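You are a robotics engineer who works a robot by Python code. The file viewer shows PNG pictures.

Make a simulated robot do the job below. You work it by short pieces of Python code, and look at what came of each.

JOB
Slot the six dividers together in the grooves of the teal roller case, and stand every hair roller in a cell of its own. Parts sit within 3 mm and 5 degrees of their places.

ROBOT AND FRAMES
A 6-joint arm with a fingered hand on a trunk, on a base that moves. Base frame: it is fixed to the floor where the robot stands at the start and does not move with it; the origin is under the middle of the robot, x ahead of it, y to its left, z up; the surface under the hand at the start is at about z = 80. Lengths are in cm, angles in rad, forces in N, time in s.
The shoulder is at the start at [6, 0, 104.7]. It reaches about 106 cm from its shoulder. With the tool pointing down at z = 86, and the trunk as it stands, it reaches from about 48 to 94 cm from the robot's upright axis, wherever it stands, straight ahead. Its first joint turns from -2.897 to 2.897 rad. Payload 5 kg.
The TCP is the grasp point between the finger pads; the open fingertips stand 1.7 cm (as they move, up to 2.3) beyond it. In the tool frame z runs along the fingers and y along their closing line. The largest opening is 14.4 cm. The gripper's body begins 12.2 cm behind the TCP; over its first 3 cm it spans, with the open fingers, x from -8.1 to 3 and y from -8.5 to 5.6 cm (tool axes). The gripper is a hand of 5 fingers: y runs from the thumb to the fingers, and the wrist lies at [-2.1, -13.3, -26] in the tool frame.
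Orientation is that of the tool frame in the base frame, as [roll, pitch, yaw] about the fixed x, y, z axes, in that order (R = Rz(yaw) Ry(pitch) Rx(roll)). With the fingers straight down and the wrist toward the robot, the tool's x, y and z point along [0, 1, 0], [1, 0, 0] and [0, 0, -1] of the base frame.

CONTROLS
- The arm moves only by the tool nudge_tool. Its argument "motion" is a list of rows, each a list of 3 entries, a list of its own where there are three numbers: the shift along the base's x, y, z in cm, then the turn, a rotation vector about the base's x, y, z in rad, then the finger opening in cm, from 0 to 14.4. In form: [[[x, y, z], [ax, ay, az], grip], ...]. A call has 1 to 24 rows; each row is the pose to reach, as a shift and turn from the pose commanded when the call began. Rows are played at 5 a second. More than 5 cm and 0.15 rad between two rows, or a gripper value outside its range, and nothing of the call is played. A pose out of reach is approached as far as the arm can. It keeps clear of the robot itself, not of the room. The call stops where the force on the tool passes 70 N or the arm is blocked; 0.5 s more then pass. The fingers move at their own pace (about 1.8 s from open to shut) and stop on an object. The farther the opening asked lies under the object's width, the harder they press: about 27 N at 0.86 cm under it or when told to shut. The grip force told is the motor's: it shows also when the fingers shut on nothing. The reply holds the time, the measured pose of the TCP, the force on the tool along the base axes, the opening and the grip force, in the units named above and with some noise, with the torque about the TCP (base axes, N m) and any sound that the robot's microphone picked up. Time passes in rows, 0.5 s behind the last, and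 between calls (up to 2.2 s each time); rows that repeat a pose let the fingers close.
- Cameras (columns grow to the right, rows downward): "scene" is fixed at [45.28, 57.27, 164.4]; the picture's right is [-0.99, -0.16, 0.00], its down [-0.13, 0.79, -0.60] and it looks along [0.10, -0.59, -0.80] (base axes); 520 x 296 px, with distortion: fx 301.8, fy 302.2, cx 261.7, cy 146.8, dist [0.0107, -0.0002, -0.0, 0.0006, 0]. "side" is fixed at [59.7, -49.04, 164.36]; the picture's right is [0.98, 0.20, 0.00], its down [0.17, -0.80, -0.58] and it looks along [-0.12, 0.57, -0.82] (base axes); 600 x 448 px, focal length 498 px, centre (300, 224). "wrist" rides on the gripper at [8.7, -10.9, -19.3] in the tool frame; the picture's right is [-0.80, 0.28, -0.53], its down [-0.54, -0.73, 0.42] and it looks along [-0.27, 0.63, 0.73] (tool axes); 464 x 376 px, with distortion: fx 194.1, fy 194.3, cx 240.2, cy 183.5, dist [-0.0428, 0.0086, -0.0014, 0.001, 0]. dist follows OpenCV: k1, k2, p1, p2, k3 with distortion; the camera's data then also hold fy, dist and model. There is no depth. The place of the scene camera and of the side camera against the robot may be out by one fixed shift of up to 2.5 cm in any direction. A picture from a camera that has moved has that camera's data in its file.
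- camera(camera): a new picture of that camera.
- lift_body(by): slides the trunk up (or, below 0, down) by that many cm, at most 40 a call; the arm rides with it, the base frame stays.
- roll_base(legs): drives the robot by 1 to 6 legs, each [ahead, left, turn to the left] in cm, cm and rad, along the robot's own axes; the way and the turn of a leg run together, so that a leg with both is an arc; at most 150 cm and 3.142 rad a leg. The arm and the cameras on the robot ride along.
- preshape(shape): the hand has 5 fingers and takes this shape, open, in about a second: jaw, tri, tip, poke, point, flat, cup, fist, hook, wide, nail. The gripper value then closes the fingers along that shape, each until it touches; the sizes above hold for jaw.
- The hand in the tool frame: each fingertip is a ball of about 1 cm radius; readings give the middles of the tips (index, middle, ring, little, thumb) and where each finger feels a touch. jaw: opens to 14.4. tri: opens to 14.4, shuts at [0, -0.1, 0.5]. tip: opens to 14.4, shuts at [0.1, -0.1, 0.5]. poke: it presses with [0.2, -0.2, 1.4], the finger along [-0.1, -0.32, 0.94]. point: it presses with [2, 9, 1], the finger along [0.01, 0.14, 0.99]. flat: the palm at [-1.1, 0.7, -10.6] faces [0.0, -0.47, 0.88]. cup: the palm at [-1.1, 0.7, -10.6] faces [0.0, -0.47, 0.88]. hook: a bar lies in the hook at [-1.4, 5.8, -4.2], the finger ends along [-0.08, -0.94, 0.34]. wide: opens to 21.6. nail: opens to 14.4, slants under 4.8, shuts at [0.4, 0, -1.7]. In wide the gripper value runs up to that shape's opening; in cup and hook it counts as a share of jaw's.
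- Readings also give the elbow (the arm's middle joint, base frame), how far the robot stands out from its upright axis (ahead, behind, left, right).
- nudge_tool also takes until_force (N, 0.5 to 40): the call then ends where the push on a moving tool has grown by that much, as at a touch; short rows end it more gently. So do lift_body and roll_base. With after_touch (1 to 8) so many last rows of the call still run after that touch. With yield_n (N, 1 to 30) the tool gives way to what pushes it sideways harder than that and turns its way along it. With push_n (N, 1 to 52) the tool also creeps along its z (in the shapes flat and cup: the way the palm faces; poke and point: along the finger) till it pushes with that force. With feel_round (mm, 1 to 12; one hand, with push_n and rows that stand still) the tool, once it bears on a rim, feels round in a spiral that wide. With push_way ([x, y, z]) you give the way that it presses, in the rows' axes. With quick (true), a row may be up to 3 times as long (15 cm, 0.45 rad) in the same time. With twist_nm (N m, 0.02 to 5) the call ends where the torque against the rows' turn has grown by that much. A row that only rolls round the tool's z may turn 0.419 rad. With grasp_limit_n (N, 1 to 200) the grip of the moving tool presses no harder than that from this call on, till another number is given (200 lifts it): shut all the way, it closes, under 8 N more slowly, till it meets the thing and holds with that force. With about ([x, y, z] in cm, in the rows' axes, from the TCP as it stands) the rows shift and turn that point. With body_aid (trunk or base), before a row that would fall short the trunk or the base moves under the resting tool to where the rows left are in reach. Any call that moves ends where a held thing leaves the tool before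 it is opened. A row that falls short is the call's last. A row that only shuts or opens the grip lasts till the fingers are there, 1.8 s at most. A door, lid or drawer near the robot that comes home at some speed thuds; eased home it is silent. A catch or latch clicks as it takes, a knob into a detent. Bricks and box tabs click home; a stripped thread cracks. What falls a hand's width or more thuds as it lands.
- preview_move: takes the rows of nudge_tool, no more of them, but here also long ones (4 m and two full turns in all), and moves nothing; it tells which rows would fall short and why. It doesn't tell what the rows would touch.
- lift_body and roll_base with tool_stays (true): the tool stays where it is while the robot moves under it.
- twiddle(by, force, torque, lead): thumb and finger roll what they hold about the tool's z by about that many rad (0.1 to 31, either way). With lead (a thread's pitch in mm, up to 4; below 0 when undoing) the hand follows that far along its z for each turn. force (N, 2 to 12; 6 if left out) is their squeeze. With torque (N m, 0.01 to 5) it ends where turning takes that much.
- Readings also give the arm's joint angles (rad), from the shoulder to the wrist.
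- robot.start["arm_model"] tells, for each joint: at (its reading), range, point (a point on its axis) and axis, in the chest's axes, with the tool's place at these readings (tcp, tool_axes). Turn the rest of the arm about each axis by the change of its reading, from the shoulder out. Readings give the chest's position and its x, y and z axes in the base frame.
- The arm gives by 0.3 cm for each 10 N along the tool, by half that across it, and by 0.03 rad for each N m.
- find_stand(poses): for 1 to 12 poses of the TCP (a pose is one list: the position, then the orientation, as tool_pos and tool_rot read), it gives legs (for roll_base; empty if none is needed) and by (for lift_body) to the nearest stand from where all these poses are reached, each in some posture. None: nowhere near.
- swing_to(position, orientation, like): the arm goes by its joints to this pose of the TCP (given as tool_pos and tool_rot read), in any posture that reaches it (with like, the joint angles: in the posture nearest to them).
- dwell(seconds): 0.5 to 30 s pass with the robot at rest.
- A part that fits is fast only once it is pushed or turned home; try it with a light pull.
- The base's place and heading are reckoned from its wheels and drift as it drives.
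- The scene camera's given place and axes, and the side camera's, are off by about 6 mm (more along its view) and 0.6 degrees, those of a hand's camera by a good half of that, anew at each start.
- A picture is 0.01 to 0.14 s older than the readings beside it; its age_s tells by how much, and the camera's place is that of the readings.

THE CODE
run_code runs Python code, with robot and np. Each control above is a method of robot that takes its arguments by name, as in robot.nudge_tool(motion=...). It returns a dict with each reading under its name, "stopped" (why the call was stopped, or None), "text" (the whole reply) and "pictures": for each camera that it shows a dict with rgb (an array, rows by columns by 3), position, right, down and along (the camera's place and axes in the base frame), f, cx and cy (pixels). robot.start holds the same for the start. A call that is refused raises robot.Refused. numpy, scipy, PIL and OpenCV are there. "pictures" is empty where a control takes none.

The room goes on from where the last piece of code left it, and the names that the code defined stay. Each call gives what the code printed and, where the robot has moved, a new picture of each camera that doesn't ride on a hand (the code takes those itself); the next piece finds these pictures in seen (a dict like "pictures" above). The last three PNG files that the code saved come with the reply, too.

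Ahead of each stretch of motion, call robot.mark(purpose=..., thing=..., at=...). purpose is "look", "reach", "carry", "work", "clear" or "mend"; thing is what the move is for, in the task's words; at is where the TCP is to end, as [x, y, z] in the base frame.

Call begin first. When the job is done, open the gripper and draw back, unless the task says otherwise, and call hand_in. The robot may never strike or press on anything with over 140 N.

Request:
begin()

```text
The code runs in /workdir/runs/start0.
time_s: 0.0
tool_pos: [43.54, -27.38, 109.85]
tool_rot: [-3.141, 0.0, 1.571]
ft_force: [-0.4, 0.2, -0.6]
wrist_torque: [-0.03, -0.04, -0.01]
opening: 14.36
grip_force: 0.0
shape: jaw
fingertips: [[0.92, 8.09, 0.49], [-1.61, 8.24, 0.59], [-3.86, 8.3, 0.05], [-6.08, 8.06, -2.65], [-0.05, -8.33, 0.28]]
joint angles: [0.881, -0.188, 0.0, 1.957, 0.255, 1.185, -1.429]
elbow: [4.29, 1.9, 140.24]
trunk travel left (down, up): [-45.6, 13.4]
robot x, y, heading: [0.08, -0.04, 0.0]
stands out: [54.4, 31.9, 31.9, 36.3]
chest position: [0.08, -0.02, 104.73]
chest axes: [[1.0, 0.0, -0.0003], [0.0, 1.0, 0.0002], [0.0003, -0.0002, 1.0]]
at 0 s; pictures: scene, side
```

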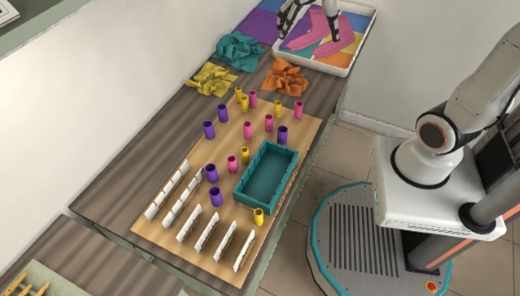

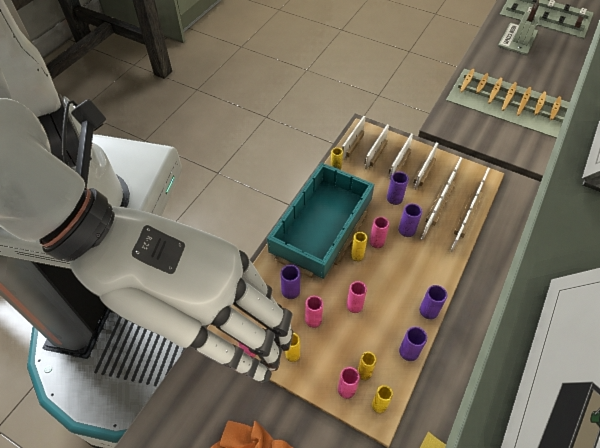

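```python
from PIL import Image
import cv2, os
print(robot.start.keys())
print(robot.start["arm_model"])
P=robot.start["pictures"]
for k,v in P.items(): print(k,{a:b for a,b in v.items() if a!='rgb'})
def save(img,name,box=None,s=3):
    im=Image.fromarray(img)
    if box: im=im.crop(box)
    im=im.resize((int(im.width*s),int(im.height*s)),Image.BICUBIC)
    im.save(name)
save(P['scene']['rgb'],'a.png',(120,70,340,296),5)
save(P['side']['rgb'],'b.png',(230,100,520,448),4)
w=robot.camera(camera='wrist')
print(w.keys()); print(w['text'])
W=w['pictures']['wrist']
print({a:b for a,b in W.items() if a!='rgb'})
save(W['rgb'],'c.png',None,2.5)
```

```text
dict_keys(['stopped', 'text', 'time_s', 'tool_pos', 'tool_rot', 'ft_force', 'wrist_torque', 'opening', 'grip_force', 'shape', 'fingertips', 'joint angles', 'elbow', 'trunk travel left (down, up)', 'robot x, y, heading', 'stands out', 'chest position', 'chest axes', 'pictures', 'arm_model'])
{'at': [0.88191, -0.18797, 0.0, 1.95704, 0.25552, 1.18455, -1.43012], 'range': [[-2.86234, 2.86234], [-1.46608, 2.05949], [0.0, 0.0], [0.03491, 2.56563], [-2.86234, 2.86234], [-2.86234, 2.86234], [-3.00197, 3.00197]], 'point': [[5.98, 0.02, -17.14], [5.97, 0.02, 0.03], [4.71, 1.55, 10.45], [4.21, 2.16, 35.51], [12.88, -8.37, 36.76], [30.27, -29.48, 31.28], [34.48, -29.49, 25.69]], 'axis': [[0.0003, -0.0002, -1.0], [0.7719, 0.6357, 0.0001], [0.0, 0.0, 0.0], [0.7719, 0.6357, 0.0001], [0.6233, -0.7569, -0.1966], [0.9858, 0.1208, 0.1163], [0.6017, -0.0007, -0.7987]], 'slides': [False, False, False, False, False, False, False], 'tcp': [43.6, -27.37, 5.25], 'tool_axes': [[0.0007, 1.0, -0.0004], [1.0, -0.0007, -0.0001], [-0.0001, -0.0004, -1.0]]}
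scene {'position': array([ 45.28,  57.27, 164.4 ]), 'right': array([-0.9869, -0.1611,  0.    ]), 'down': array([-0.1293,  0.7918, -0.5969]), 'along': array([ 0.0962, -0.5891, -0.8023]), 'f': 301.8, 'cx': 261.7, 'cy': 146.8, 'fy': 302.2, 'dist': array([ 0.0107, -0.0002, -0.    ,  0.0006,  0.    ]), 'model': 'radial', 'age_s': 0.03}
wrist {'position': array([ 32.63, -18.73, 129.44]), 'right': array([ 0.2833, -0.7971,  0.5333]), 'down': array([-0.7259, -0.5417, -0.4239]), 'along': array([ 0.6267, -0.267 , -0.7321]), 'f': 194.1, 'cx': 240.2, 'cy': 183.5, 'fy': 194.3, 'dist': array([-0.0428,  0.0086, -0.0014,  0.001 ,  0.    ]), 'model': 'radial', 'age_s': 0.043}
side {'position': array([ 59.7 , -49.04, 164.36]), 'right': array([0.979 , 0.2038, 0.    ]), 'down': array([ 0.1661, -0.7982, -0.5791]), 'along': array([-0.118 ,  0.5669, -0.8153]), 'f': 497.9, 'cx': 300.0, 'cy': 224.0, 'age_s': 0.043}
dict_keys(['stopped', 'text', 'taken', 'pictures'])
taken
{'position': array([ 32.63, -18.73, 129.44]), 'right': array([ 0.2833, -0.7971,  0.5333]), 'down': array([-0.7259, -0.5417, -0.4239]), 'along': array([ 0.6267, -0.267 , -0.7321]), 'f': 194.1, 'cx': 240.2, 'cy': 183.5, 'fy': 194.3, 'dist': array([-0.0428,  0.0086, -0.0014,  0.001 ,  0.    ]), 'model': 'radial', 'age_s': 0.043}
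at 0 s; pictures: a.png, b.png, c.png
```

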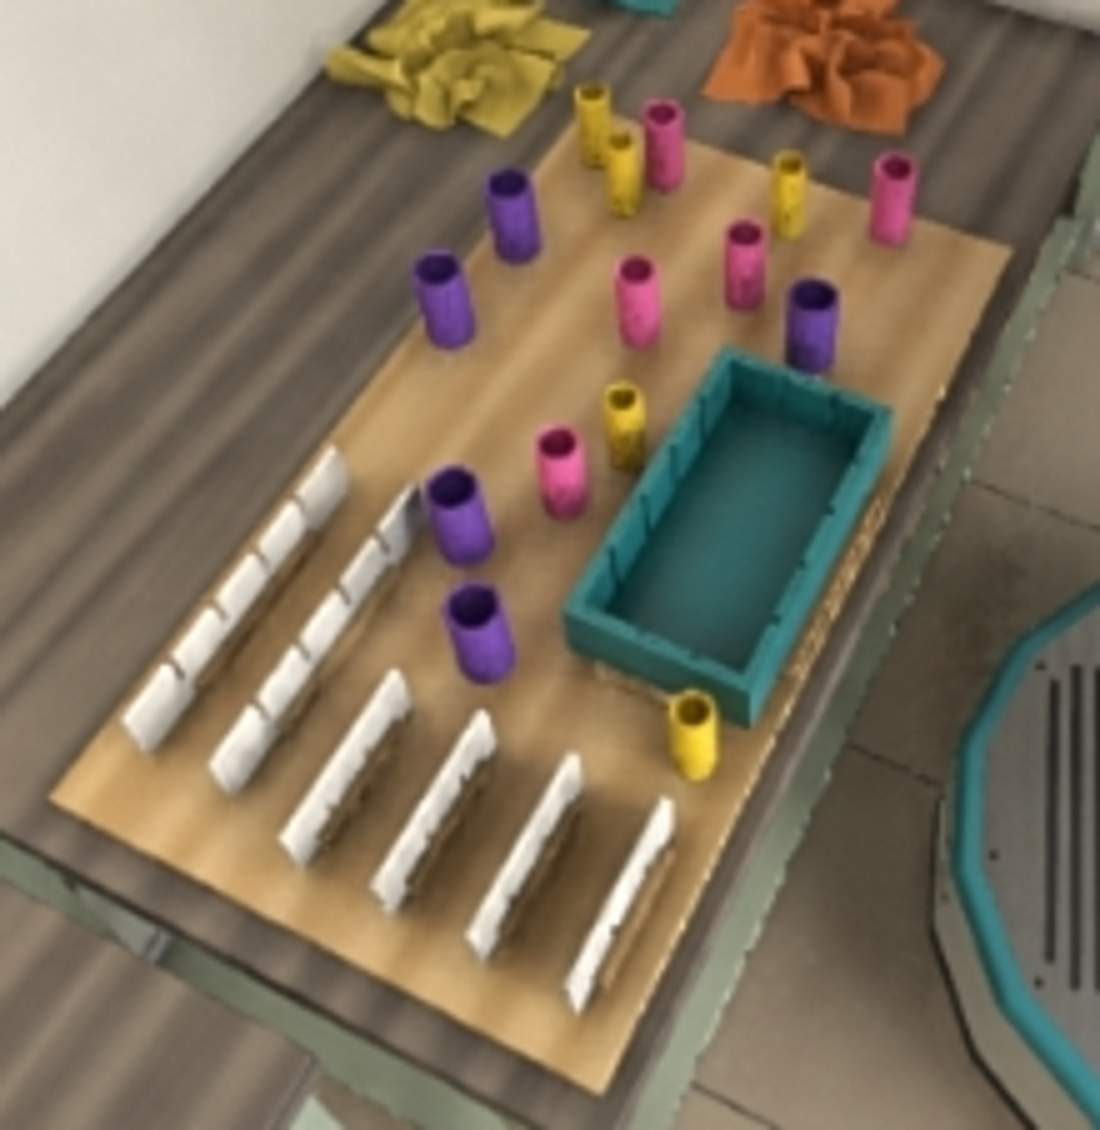

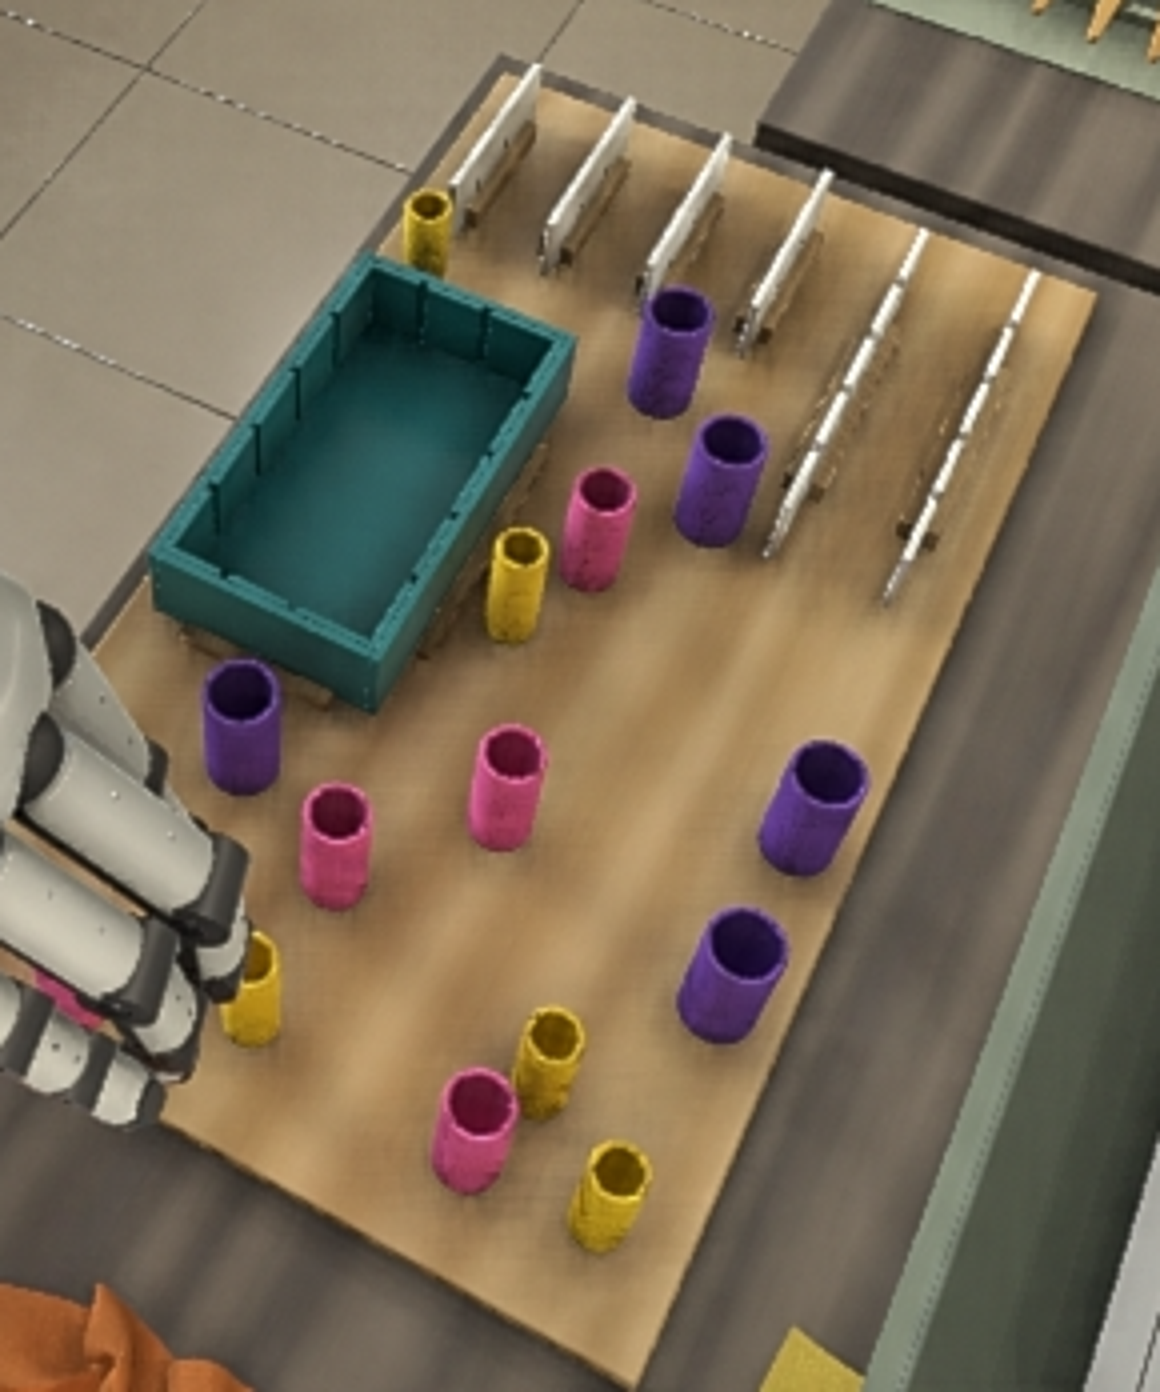

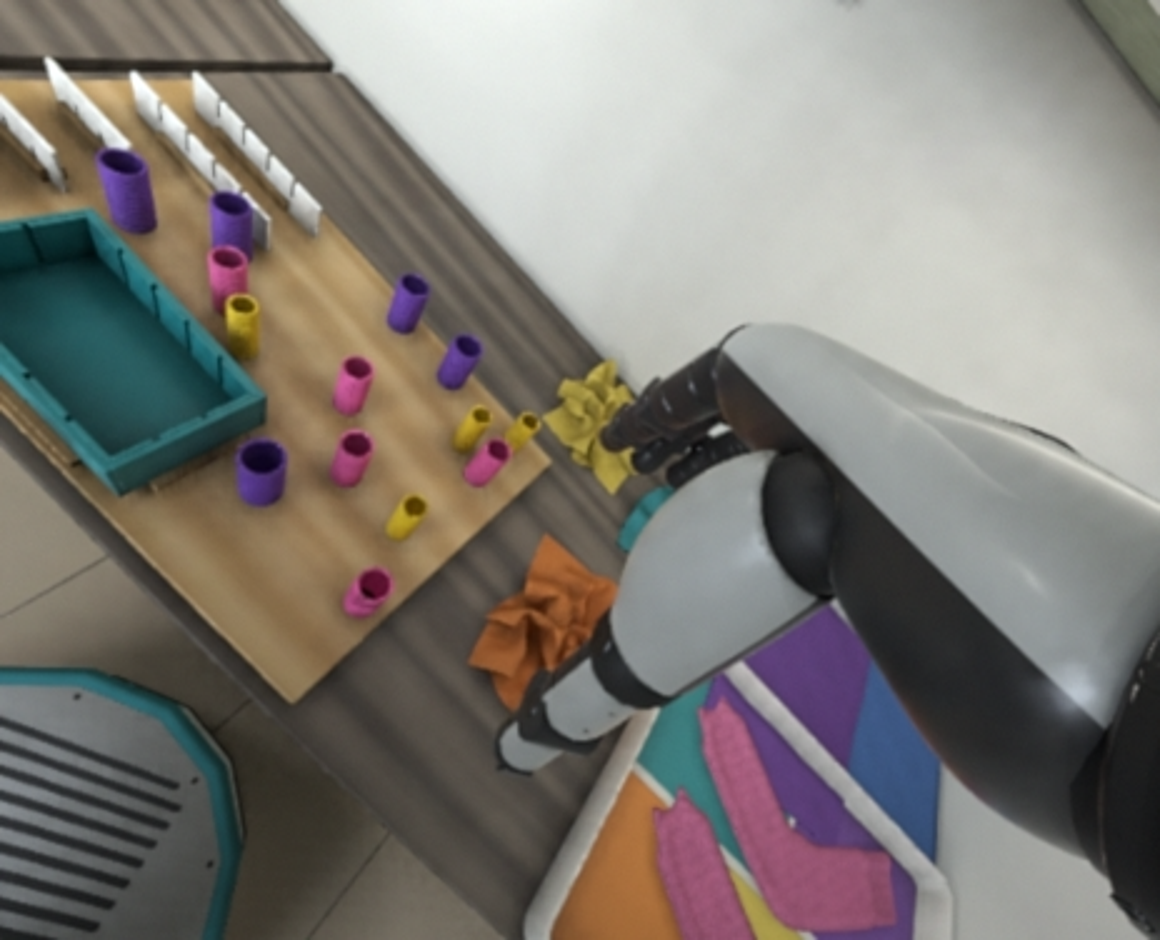

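```python
def grab(cam,n=8):
    ims=[];c=None
    for i in range(n):
        c=robot.camera(camera=cam)['pictures'][cam]
        ims.append(c['rgb'].astype(np.float32))
    c=dict(c); c['f32']=np.mean(ims,0); c['rgb']=np.clip(c['f32']+.5,0,255).astype(np.uint8); c['sd']=np.std(ims,0).mean()
    return c
S0=grab('side',12); C0=grab('scene',12); W0=grab('wrist',12)
print(S0['sd'],C0['sd'],W0['sd'])
from PIL import ImageDraw
def zoom(c,box,s,name,grid=10,pts=None,lines=None,gain=1.0,gamma=1.0,rs=Image.BICUBIC):
    a=c['f32'] if 'f32' in c else c['rgb'].astype(np.float32)
    a=np.clip(255*np.clip(a*gain/255,0,1)**gamma,0,255).astype(np.uint8)
    im=Image.fromarray(a).crop(box)
    im=im.resize((int(im.width*s),int(im.height*s)),rs)
    d=ImageDraw.Draw(im)
    T=lambda p:((p[0]+.5-box[0])*s,(p[1]+.5-box[1])*s)
    if grid:
        for u in range((box[0]//grid+1)*grid,box[2],grid):
            x=T((u,0))[0]; d.line([(x,0),(x,8)],fill=(255,0,0)); d.text((x+2,8),str(u),fill=(255,0,0))
        for v in range((box[1]//grid+1)*grid,box[3],grid):
            y=T((0,v))[1]; d.line([(0,y),(8,y)],fill=(255,0,0)); d.text((10,y-4),str(v),fill=(255,0,0))
    if lines is not None:
        for L in lines: d.line([T(p) for p in L],fill=(255,0,0),width=1)
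    if pts is not None:
        for p in pts:
            x,y=T(p); d.ellipse([x-2,y-2,x+2,y+2],outline=(255,0,0))
    if name: im.save(name)
    return im
zoom(S0,(260,155,385,290),9,'a.png',gamma=0.7)
zoom(S0,(330,105,510,260),7,'b.png')
zoom(C0,(135,130,310,285),7,'c.png')
```

```text
0.7154025 0.7305526 3.914356
at 0 s; pictures: a.png, b.png, c.png
```

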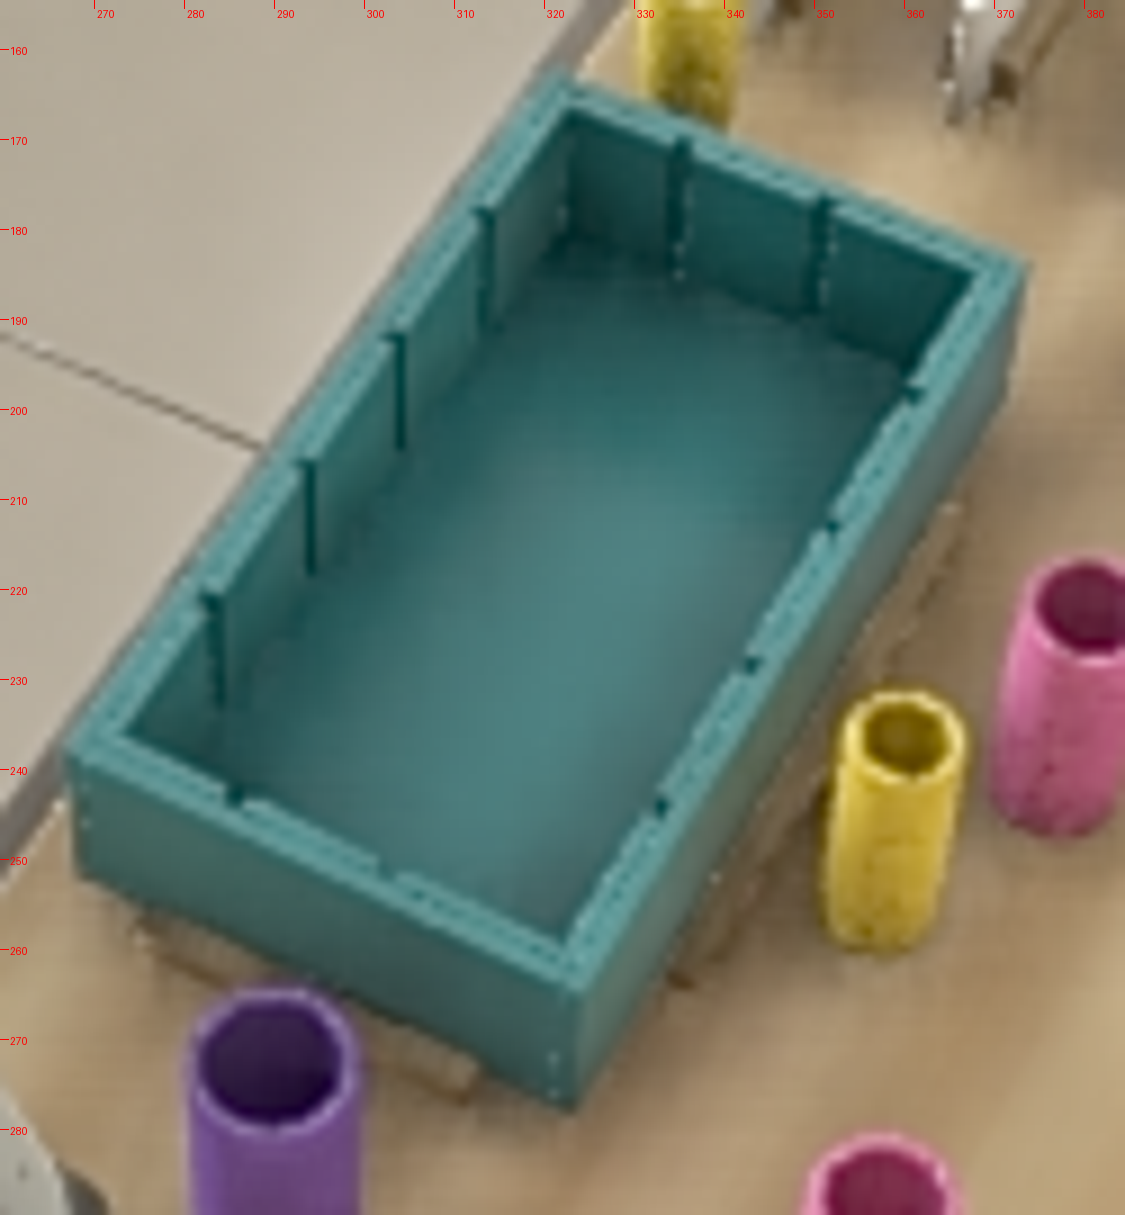

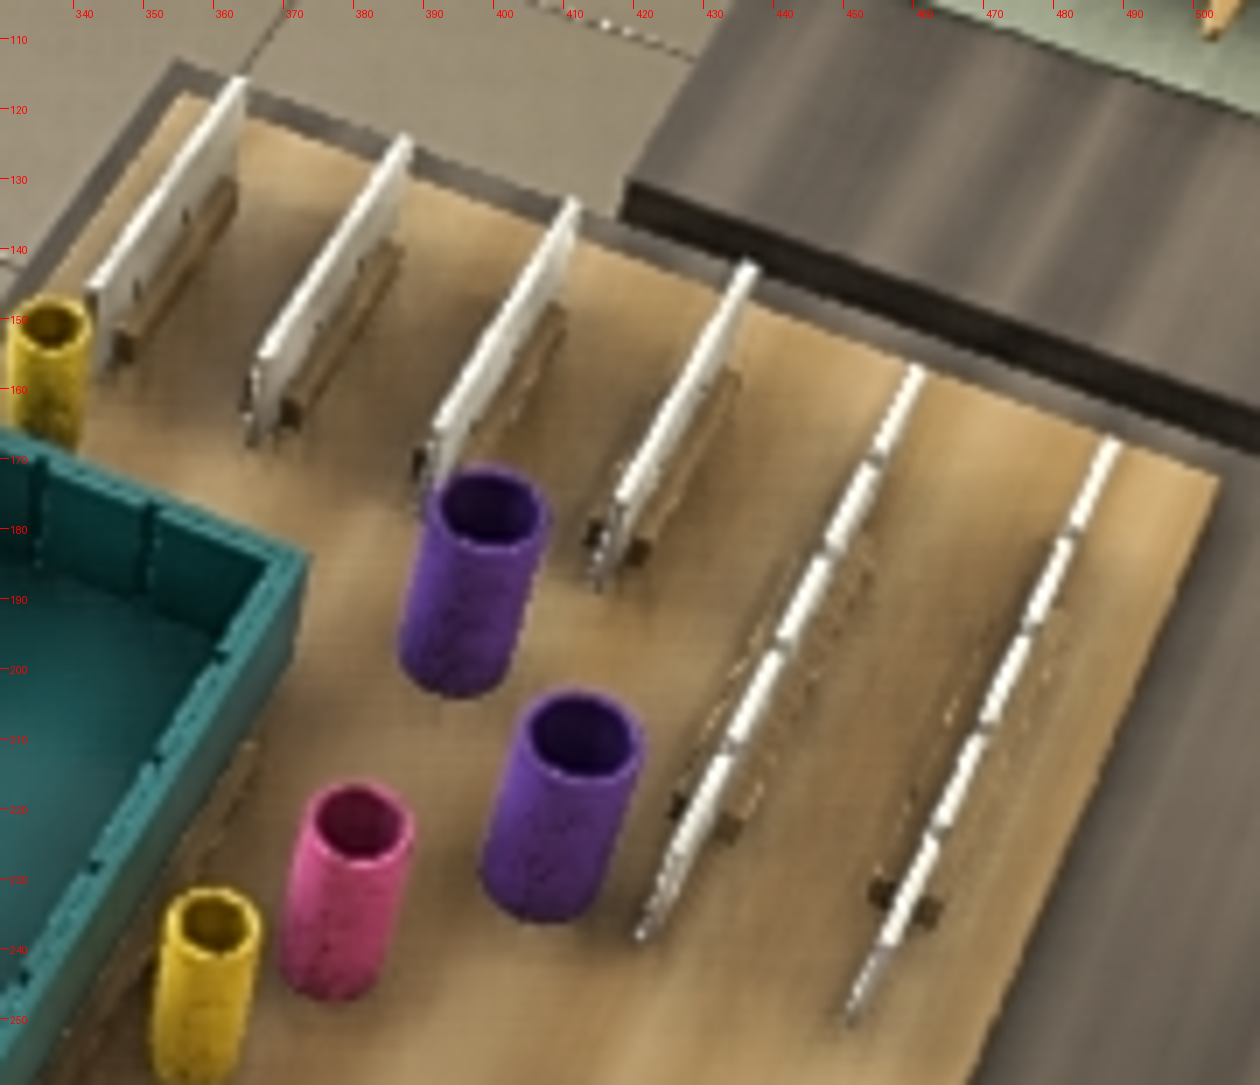

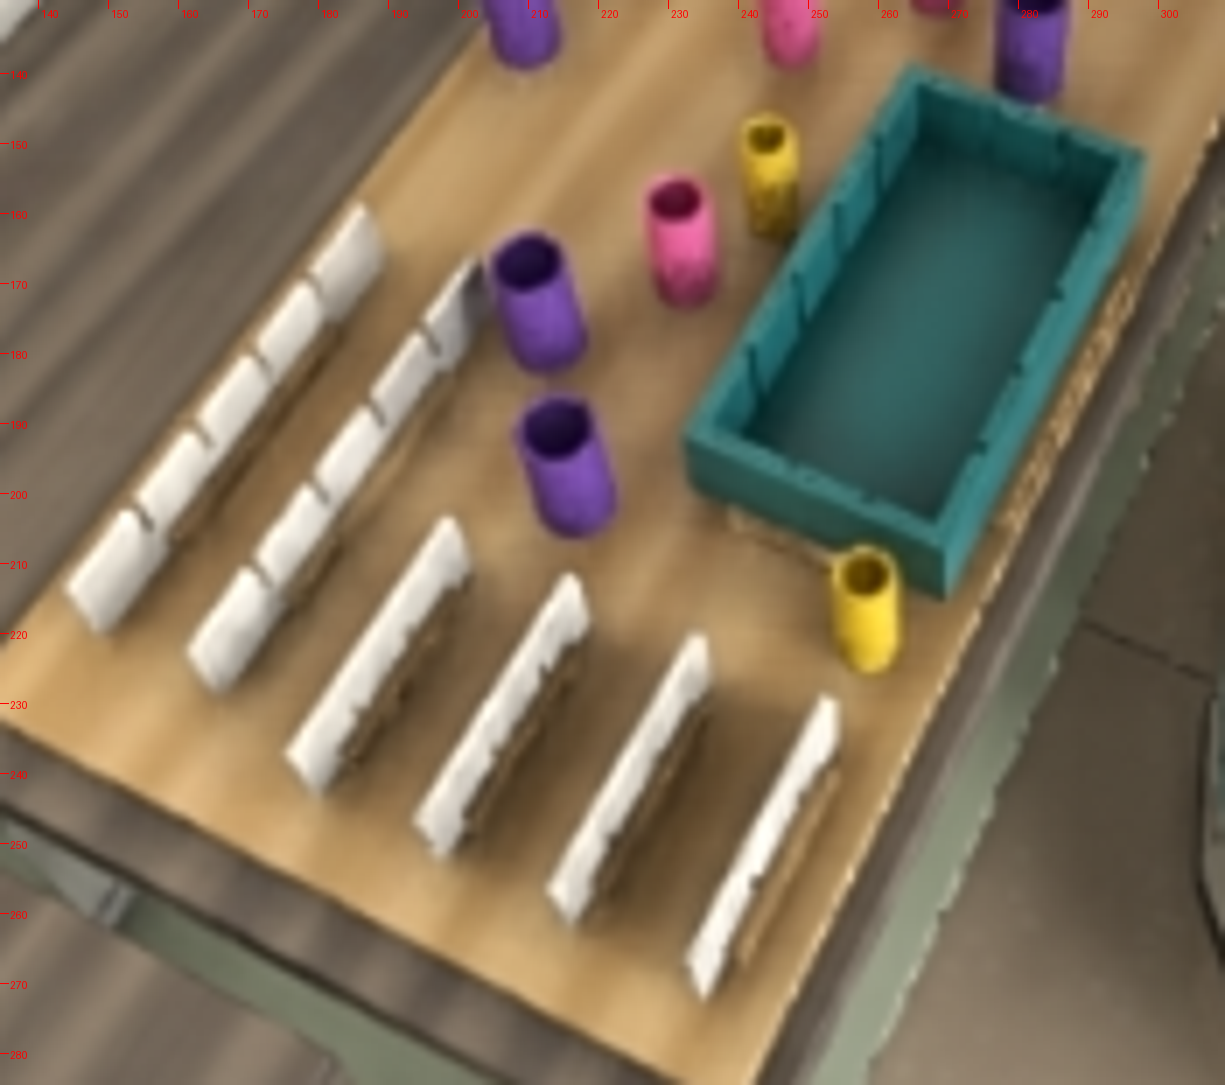

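```python
zoom(S0,(230,220,460,448),5,'a.png')
zoom(C0,(195,75,330,160),9,'b.png')
zoom(W0,(0,15,230,290),5,'c.png',grid=10)
```

```text
at 0 s; pictures: a.png, b.png, c.png
```

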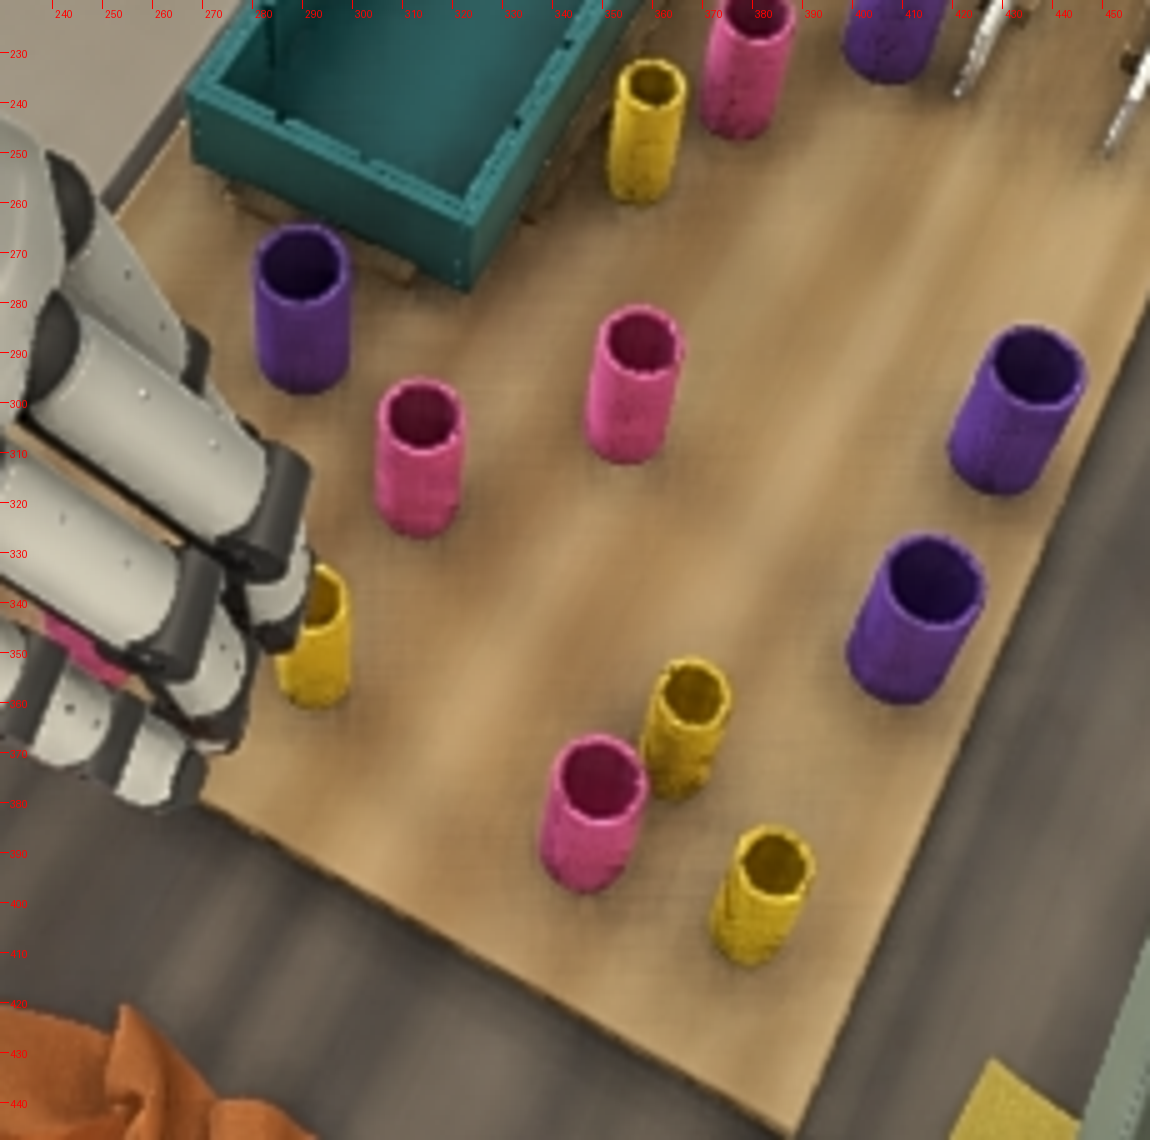

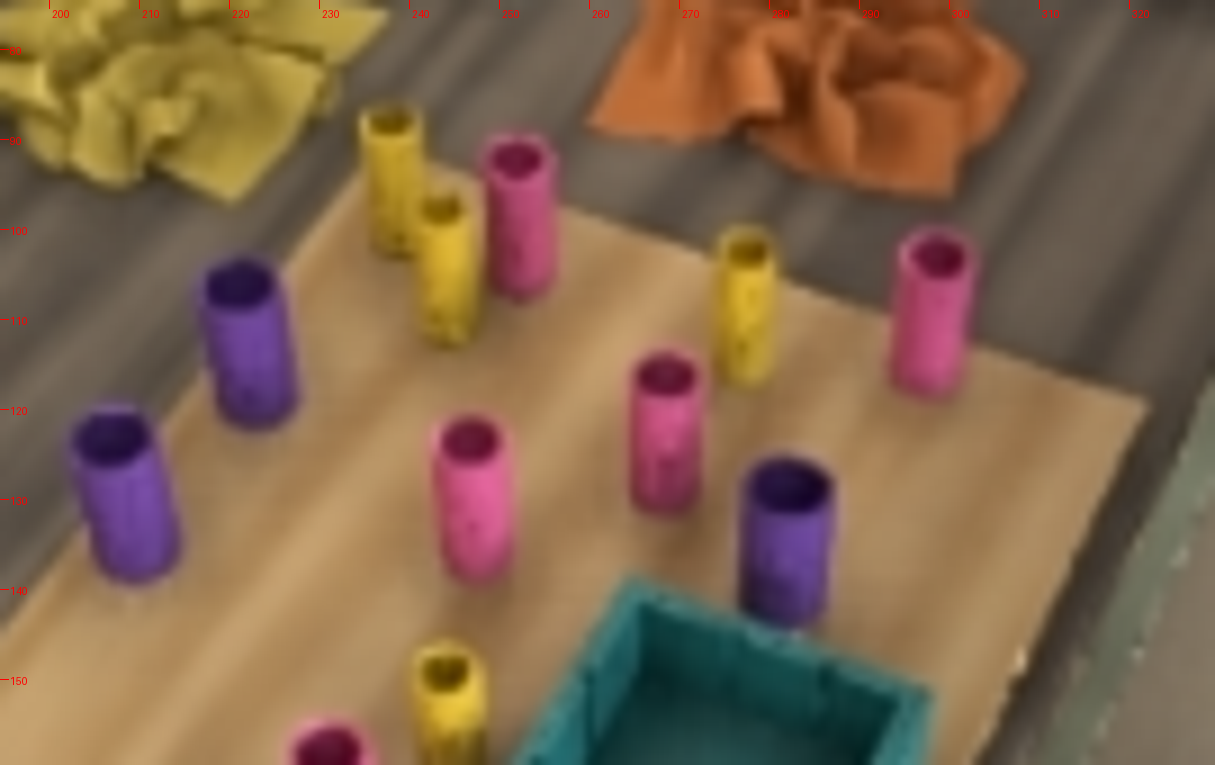

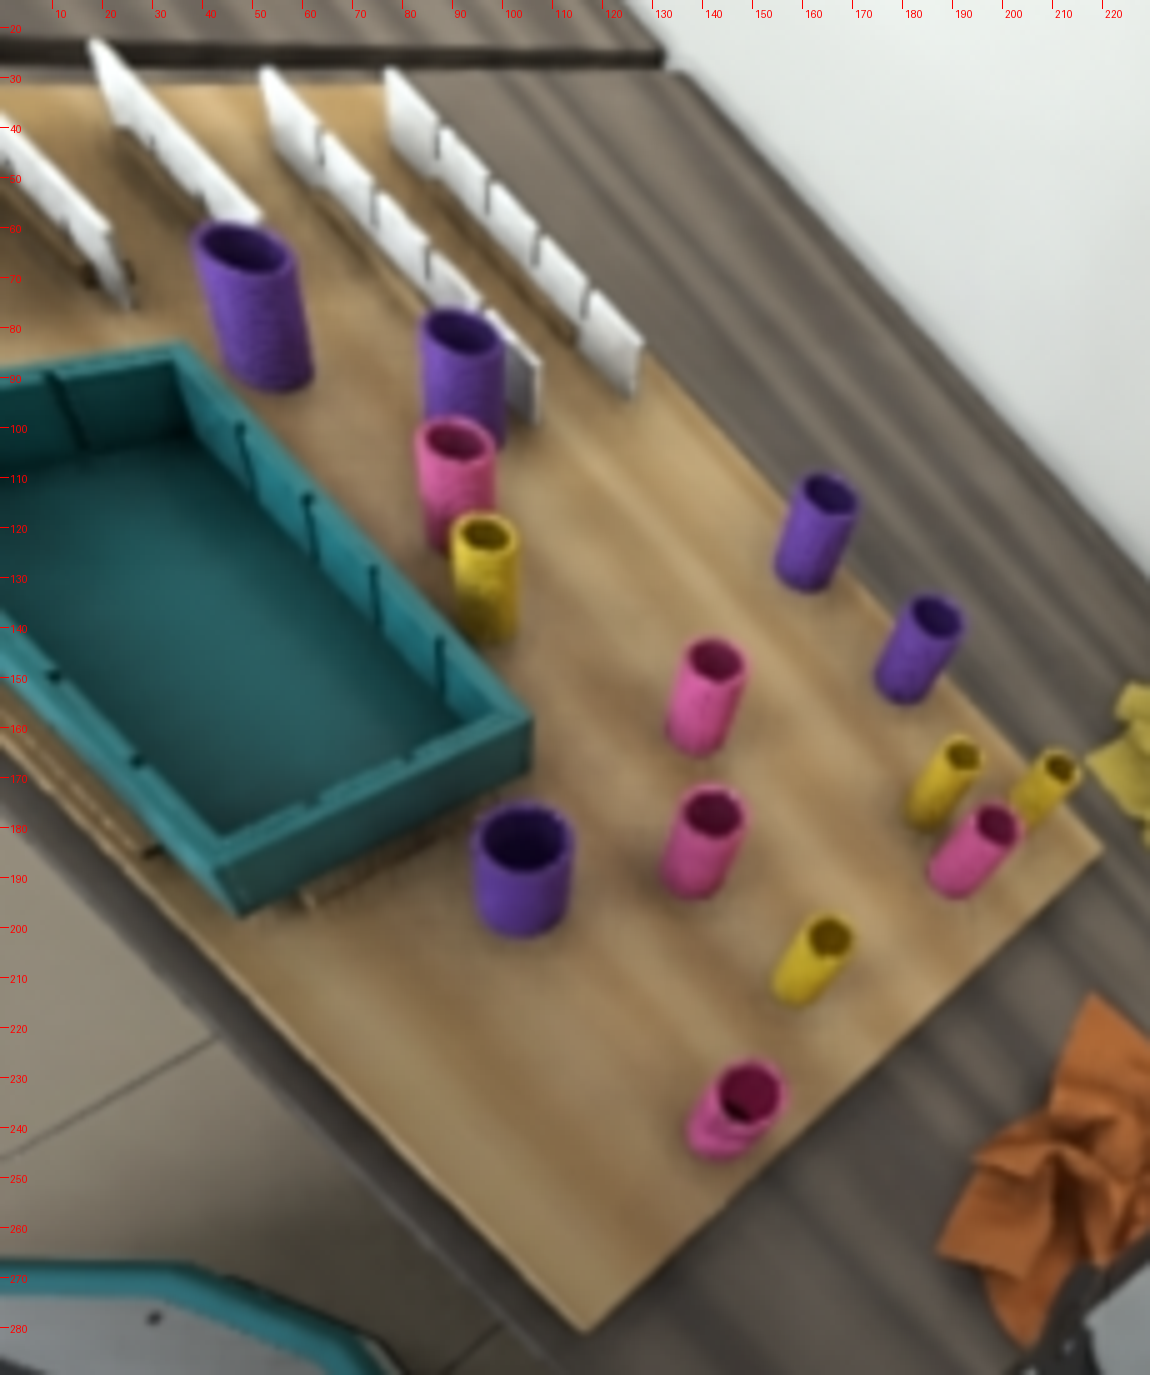

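```python
from scipy.spatial.transform import Rotation as Rot
from scipy.optimize import least_squares
np.set_printoptions(precision=2,suppress=True,linewidth=160)
def camR(c):
    M=np.array([c['right'],c['down'],c['along']],float).T
    u,s,vt=np.linalg.svd(M); return u@vt
def mkcam(c):
    return dict(p=np.array(c['position'],float),R=camR(c),fx=c['f'],fy=c.get('fy',c['f']),cx=c['cx'],cy=c['cy'],d=np.array(c.get('dist',np.zeros(5)),float))
def proj(c,X):
    X=np.asarray(X,float); q=(X-c['p'])@c['R']
    x=q[...,0]/q[...,2]; y=q[...,1]/q[...,2]; k1,k2,p1,p2,k3=c['d']; r2=x*x+y*y
    f=1+k1*r2+k2*r2**2+k3*r2**3
    xd=x*f+2*p1*x*y+p2*(r2+2*x*x); yd=y*f+p1*(r2+2*y*y)+2*p2*x*y
    return np.stack([c['fx']*xd+c['cx']-.5,c['fy']*yd+c['cy']-.5],-1)
def ray(c,uv):
    uv=np.asarray(uv,float).reshape(-1,1,2)+.5
    K=np.array([[c['fx'],0,c['cx']],[0,c['fy'],c['cy']],[0,0,1]])
    n=cv2.undistortPointsIter(uv,K,c['d'],None,None,(cv2.TERM_CRITERIA_COUNT,50,1e-9)).reshape(-1,2)
    d=np.c_[n,np.ones(len(n))]@c['R'].T
    return d/np.linalg.norm(d,axis=1,keepdims=True)
def onz(c,uv,z):
    d=ray(c,uv); return (c['p']+d*((z-c['p'][2])/d[:,2:3])).squeeze()
def Z(box,s): return lambda x,y:(x/s+box[0]-.5,y/s+box[1]-.5)
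sa=Z((230,220),5); sb=Z((330,105),7); sc=Z((260,155),9); cb=Z((195,75),9); cc=Z((135,130),7); wc=Z((0,15),5)
obsS=dict(V1=sa(302,266),P1=sa(421,412),P2=sa(639,342),V2=sa(1034,367),V3=sa(932,579),Y2=sa(694,690),P3=sa(600,776),Y3=sa(774,863),Y5=sb(49,324),V4=sb(489,509),V5=sb(581,735),P5=sb(359,823),Y1=sb(213,922))
obsC=dict(Y3=cb(391,121),Y2=cb(443,208),P3=cb(516,158),V3=cb(239,285),V2=cb(112,436),P2=cb(470,440),P1=cb(665,375),Y4=cb(746,249),P4=cb(937,256),V1=cb(789,487),Y1=cb(445,671),P5=cc(675,198),V5=cc(527,260),V4=cc(556,427),Y5=cc(865,573))
obsW=dict(V4=wc(243,247),V5=wc(461,331),P5=wc(454,440),Y1=wc(485,535),V1=wc(523,836),P2=wc(714,661),P1=wc(713,813),V2=wc(829,495),V3=wc(936,616),Y2=wc(962,755),Y3=wc(1059,768),P3=wc(996,825),Y4=wc(830,937),P4=wc(750,1092))
RN=list(obsC.keys())
obsS.update(cA=sc(558,70),cB=sc(1030,263),cC=sc(580,993),cD=sc(65,745),ba=sb(186,92),bb=sb(1220,480),bc=sa(793,1138))
obsC.update(cA=cc(947,545),cB=cc(684,432),cC=cc(913,64),cD=cc(1145,153),bd=cb(1148,403),ba=(120+602/5-.5,70+1093/5-.5),bb=(120+50/5-.5,70+797/5-.5))
obsW.update(cB=wc(181,342),cC=wc(533,716),cD=wc(215,877),bc=wc(1104,850),bd=wc(586,1334))
camS0,camC0,camW0=mkcam(S0),mkcam(C0),mkcam(W0)
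def pert(c,v):
    c=dict(c); c['p']=c['p']+v[:3]; c['R']=Rot.from_rotvec(v[3:6]).as_matrix()@c['R']; return c
def tri(cams,uvs):
    A=np.zeros((3,3));b=np.zeros(3)
    for c,uv in zip(cams,uvs):
        d=ray(c,uv)[0]; M=np.eye(3)-np.outer(d,d); A+=M; b+=M@c['p']
    return np.linalg.solve(A,b)
names=sorted(set(obsS)|set(obsC)|set(obsW))
X0=np.array([tri(*zip(*[(c,o[n]) for c,o in((camS0,obsS),(camC0,obsC),(camW0,obsW)) if n in o])) for n in names])
def unpack(x):
    sh=x[18:21]
    cs=[pert(camS0,x[0:6]+np.r_[sh,0,0,0]),pert(camC0,x[6:12]+np.r_[sh,0,0,0]),pert(camW0,x[12:18])]
    return cs,x[24:].reshape(-1,3)
def res(x):
    cs,X=unpack(x); r=[]
    for c,o in zip(cs,(obsS,obsC,obsW)):
        for n in o: r+=list((proj(c,X[names.index(n)])-o[n])/(0.25 if n in RN else .5))
    r+=list(x[0:3]/.5)+list(x[3:6]/.008)+list(x[6:9]/.5)+list(x[9:12]/.008)+list(x[12:15]/.3)+list(x[15:18]/.005)+list(x[18:21]/1.5)
    for i,n in enumerate(names):
        r.append((X[i,2]-x[21+(0 if n in RN else 1 if n[0]=='c' else 2)])/.02)
    return np.array(r)
sol=least_squares(res,np.r_[np.zeros(21),87,85,80,X0.ravel()])
cs,X=unpack(sol.x); print(sol.cost,len(sol.fun)); print(np.round(sol.x[:24],4).tolist())
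PT=dict(zip(names,X))
for n in names: print(n,PT[n],[np.round(proj(c,PT[n])-o[n],1) for c,o in zip(cs,(obsS,obsC,obsW)) if n in o])
camS,camC,camW=cs
for a,b in('AB','BC','CD','DA'):
    d=PT['c'+b]-PT['c'+a]; print(a,b,np.linalg.norm(d),np.degrees(np.arctan2(d[1],d[0])))
for a,b in('ab','bc','cd','da'):
    d=PT['b'+b]-PT['b'+a]; print(a,b,np.linalg.norm(d),np.degrees(np.arctan2(d[1],d[0])))
```

```text
20.751911261991083 166
[-0.0943, -0.042, -0.1608, -0.0045, -0.0001, 0.0049, 0.0549, 0.0292, 0.1085, -0.003, -0.0077, -0.0077, 0.0142, 0.0046, 0.0188, -0.0035, 0.0009, 0.0019, -0.3548, -0.1151, -0.4699, 87.8219, 86.1792, 80.8326]
P1 [ 53.77 -12.26  87.83] [array([0.1, 0.3]), array([0.2, 0.1]), array([-0.3, -0.1])]
P2 [60.52 -8.03 87.82] [array([ 0.1, -0.2]), array([ 0.2, -0. ]), array([0.2, 0. ])]
P3 [ 61.47 -23.16  87.82] [array([-0.1,  0.1]), array([0., 0.]), array([-0.1, -0.2])]
P4 [ 44.17 -20.09  87.82] [array([-0.,  0.]), array([0., 0.])]
P5 [62.82  6.54 87.82] [array([-0. , -0.2]), array([-0. ,  0.2]), array([0.2, 0.1])]
V1 [48.6  -7.48 87.82] [array([ 0.1, -0.4]), array([-0.1, -0. ]), array([0.3, 0.4])]
V2 [73.77 -6.22 87.82] [array([ 0.1, -0. ]), array([0.1, 0. ]), array([0., 0.])]
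V3 [ 70.96 -14.59  87.82] [array([-0., -0.]), array([-0. , -0.1]), array([-0.,  0.])]
V4 [65.19 18.23 87.82] [array([ 0.1, -0. ]), array([ 0.1, -0.1]), array([-0.1,  0. ])]
V5 [68.39 10.66 87.83] [array([0. , 0.1]), array([0.1, 0.2]), array([0. , 0.1])]
Y1 [59.48  2.53 87.82] [array([0.1, 0.1]), array([ 0.1, -0.2]), array([-0.1, -0.1])]
Y2 [ 63.94 -19.86  87.83] [array([-0.1,  0.1]), array([-0.2,  0.1]), array([-0.1,  0. ])]
Y3 [ 66.99 -24.65  87.82] [array([-0.1, -0.1]), array([-0.1, -0.1]), array([ 0.2, -0.1])]
Y4 [ 51.59 -19.39  87.82] [array([0.1, 0. ]), array([ 0. , -0.1])]
Y5 [51.73 22.69 87.82] [array([0.1, 0. ]), array([0.1, 0. ])]
ba [53.71 40.93 80.83] [array([-0.4,  0. ]), array([-0.4, -0. ])]
bb [87.97 30.35 80.83] [array([-0.1,  0. ]), array([-0.1, -0. ])]
bc [ 69.23 -30.67  80.83] [array([-0., -0.]), array([ 0.1, -0.1])]
bd [ 34.94 -19.99  80.83] [array([-0.2,  0.1]), array([0. , 0.1])]
cA [48.97 20.33 86.18] [array([-0.4,  0.1]), array([-0.5,  0.2])]
cB [60.4  16.86 86.18] [array([-0.3,  0. ]), array([-0.2, -0. ]), array([ 0.1, -0.2])]
cC [54.   -3.83 86.18] [array([-0.,  0.]), array([-0.7, -0.2]), array([-0.3,  0.3])]
cD [42.49 -0.4  86.18] [array([-0.2,  0.9]), array([ 0.4, -0.4]), array([-0.5, -0.9])]
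A B 11.937331723162437 -16.85914443213047
B C 21.658858121023187 -107.18318125172596
C D 12.009871479292046 163.42118251211085
D A 21.718145859907022 72.62670639847006
a b 35.853098025598285 -17.16844133255615
b c 63.82863189211336 -107.06609775087234
c d 35.915070749513276 162.7045311724509
d a 63.7489260050041 72.87841012541207
at 0 s; pictures: none, as the robot has not moved
```

```python
TH=np.radians(-17.1)
U=np.array([np.cos(TH),np.sin(TH),0]); V=np.array([-np.sin(TH),np.cos(TH),0]); EZ=np.array([0,0,1.])
O=np.mean([PT['c'+a] for a in 'ABCD'],0); O[2]=0
print(O)
def W2(p): 
    p=np.asarray(p)-O; return np.stack([p@U,p@V,p[...,2]],-1)
def B2(q):
    q=np.asarray(q,float); return O+q[...,0:1]*U+q[...,1:2]*V+q[...,2:3]*EZ
def rect(c,cam,org,ea,eb,ra,rb,ppc,name=None,gamma=1.,gain=1.,marks=None,lines=None,step=1):
    a=np.arange(ra[0],ra[1],1/ppc)+.5/ppc; b=np.arange(rb[1],rb[0],-1/ppc)-.5/ppc
    A,Bb=np.meshgrid(a,b); Xw=np.asarray(org)+A[...,None]*ea+Bb[...,None]*eb
    uv=proj(cam,Xw).astype(np.float32)
    src=c['f32'] if 'f32' in c else c['rgb'].astype(np.float32)
    im=cv2.remap(src,uv[...,0],uv[...,1],cv2.INTER_CUBIC)
    im=Image.fromarray(np.clip(255*np.clip(im*gain/255,0,1)**gamma,0,255).astype(np.uint8)); d=ImageDraw.Draw(im)
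    T=lambda p:((p[0]-ra[0])*ppc,(rb[1]-p[1])*ppc)
    for t in np.arange(np.ceil(ra[0]),ra[1],step):
        x=T((t,0))[0]; d.line([(x,0),(x,8)],fill=(255,0,0)); d.text((x+2,8),'%g'%t,fill=(255,0,0))
    for t in np.arange(np.ceil(rb[0]),rb[1],step):
        y=T((0,t))[1]; d.line([(0,y),(8,y)],fill=(255,0,0)); d.text((10,y-4),'%g'%t,fill=(255,0,0))
    if marks is not None:
        for p in marks:
            x,y=T(p); d.line([(x-4,y),(x+4,y)],fill=(255,0,0)); d.line([(x,y-4),(x,y+4)],fill=(255,0,0))
    if lines is not None:
        for L in lines: d.line([T(p) for p in L],fill=(255,0,0))
    if name: im.save(name)
    return im
def hcat(ims,name):
    im=Image.new('RGB',(sum(i.width for i in ims),max(i.height for i in ims))); x=0
    for i in ims: im.paste(i,(x,0)); x+=i.width
    im.save(name)
def vcat(ims,name):
    im=Image.new('RGB',(max(i.width for i in ims),sum(i.height for i in ims))); y=0
    for i in ims: im.paste(i,(0,y)); y+=i.height
    im.save(name)
hcat([rect(c,cam,O+86.18*EZ,U,V,(-7,7),(-12,12),40,gamma=.7) for c,cam in((S0,camS),(C0,camC),(W0,camW))],'a.png')
vcat([rect(c,cam,O+85.6*EZ,U,V,(-8,30),(6,33),26) for c,cam in((S0,camS),(C0,camC))],'b.png')
for n in names: print(n,W2(PT[n]))
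```

```text
[51.46  8.24  0.  ]
P1 [  8.23 -18.92  87.83]
P2 [ 13.44 -12.89  87.82]
P3 [ 18.8  -27.07  87.82]
P4 [  1.36 -29.22  87.82]
P5 [11.36  1.71 87.82]
V1 [  1.89 -15.87  87.82]
V2 [25.58 -7.26 87.82]
V3 [ 25.35 -16.09  87.82]
V4 [10.19 13.58 87.82]
V5 [15.47  7.29 87.83]
Y1 [ 9.34 -3.1  87.82]
Y2 [ 20.19 -23.19  87.83]
Y3 [ 24.51 -26.87  87.82]
Y4 [  8.25 -26.37  87.82]
Y5 [-3.99 13.89 87.82]
ba [-7.47 31.91 80.83]
bb [28.39 31.87 80.83]
bc [ 28.43 -31.96  80.83]
bd [ -7.49 -31.84  80.83]
cA [-5.93 10.82 86.18]
cB [ 6.   10.87 86.18]
cC [  5.97 -10.79  86.18]
cD [ -6.04 -10.9   86.18]
at 0 s; pictures: a.png, b.png
```

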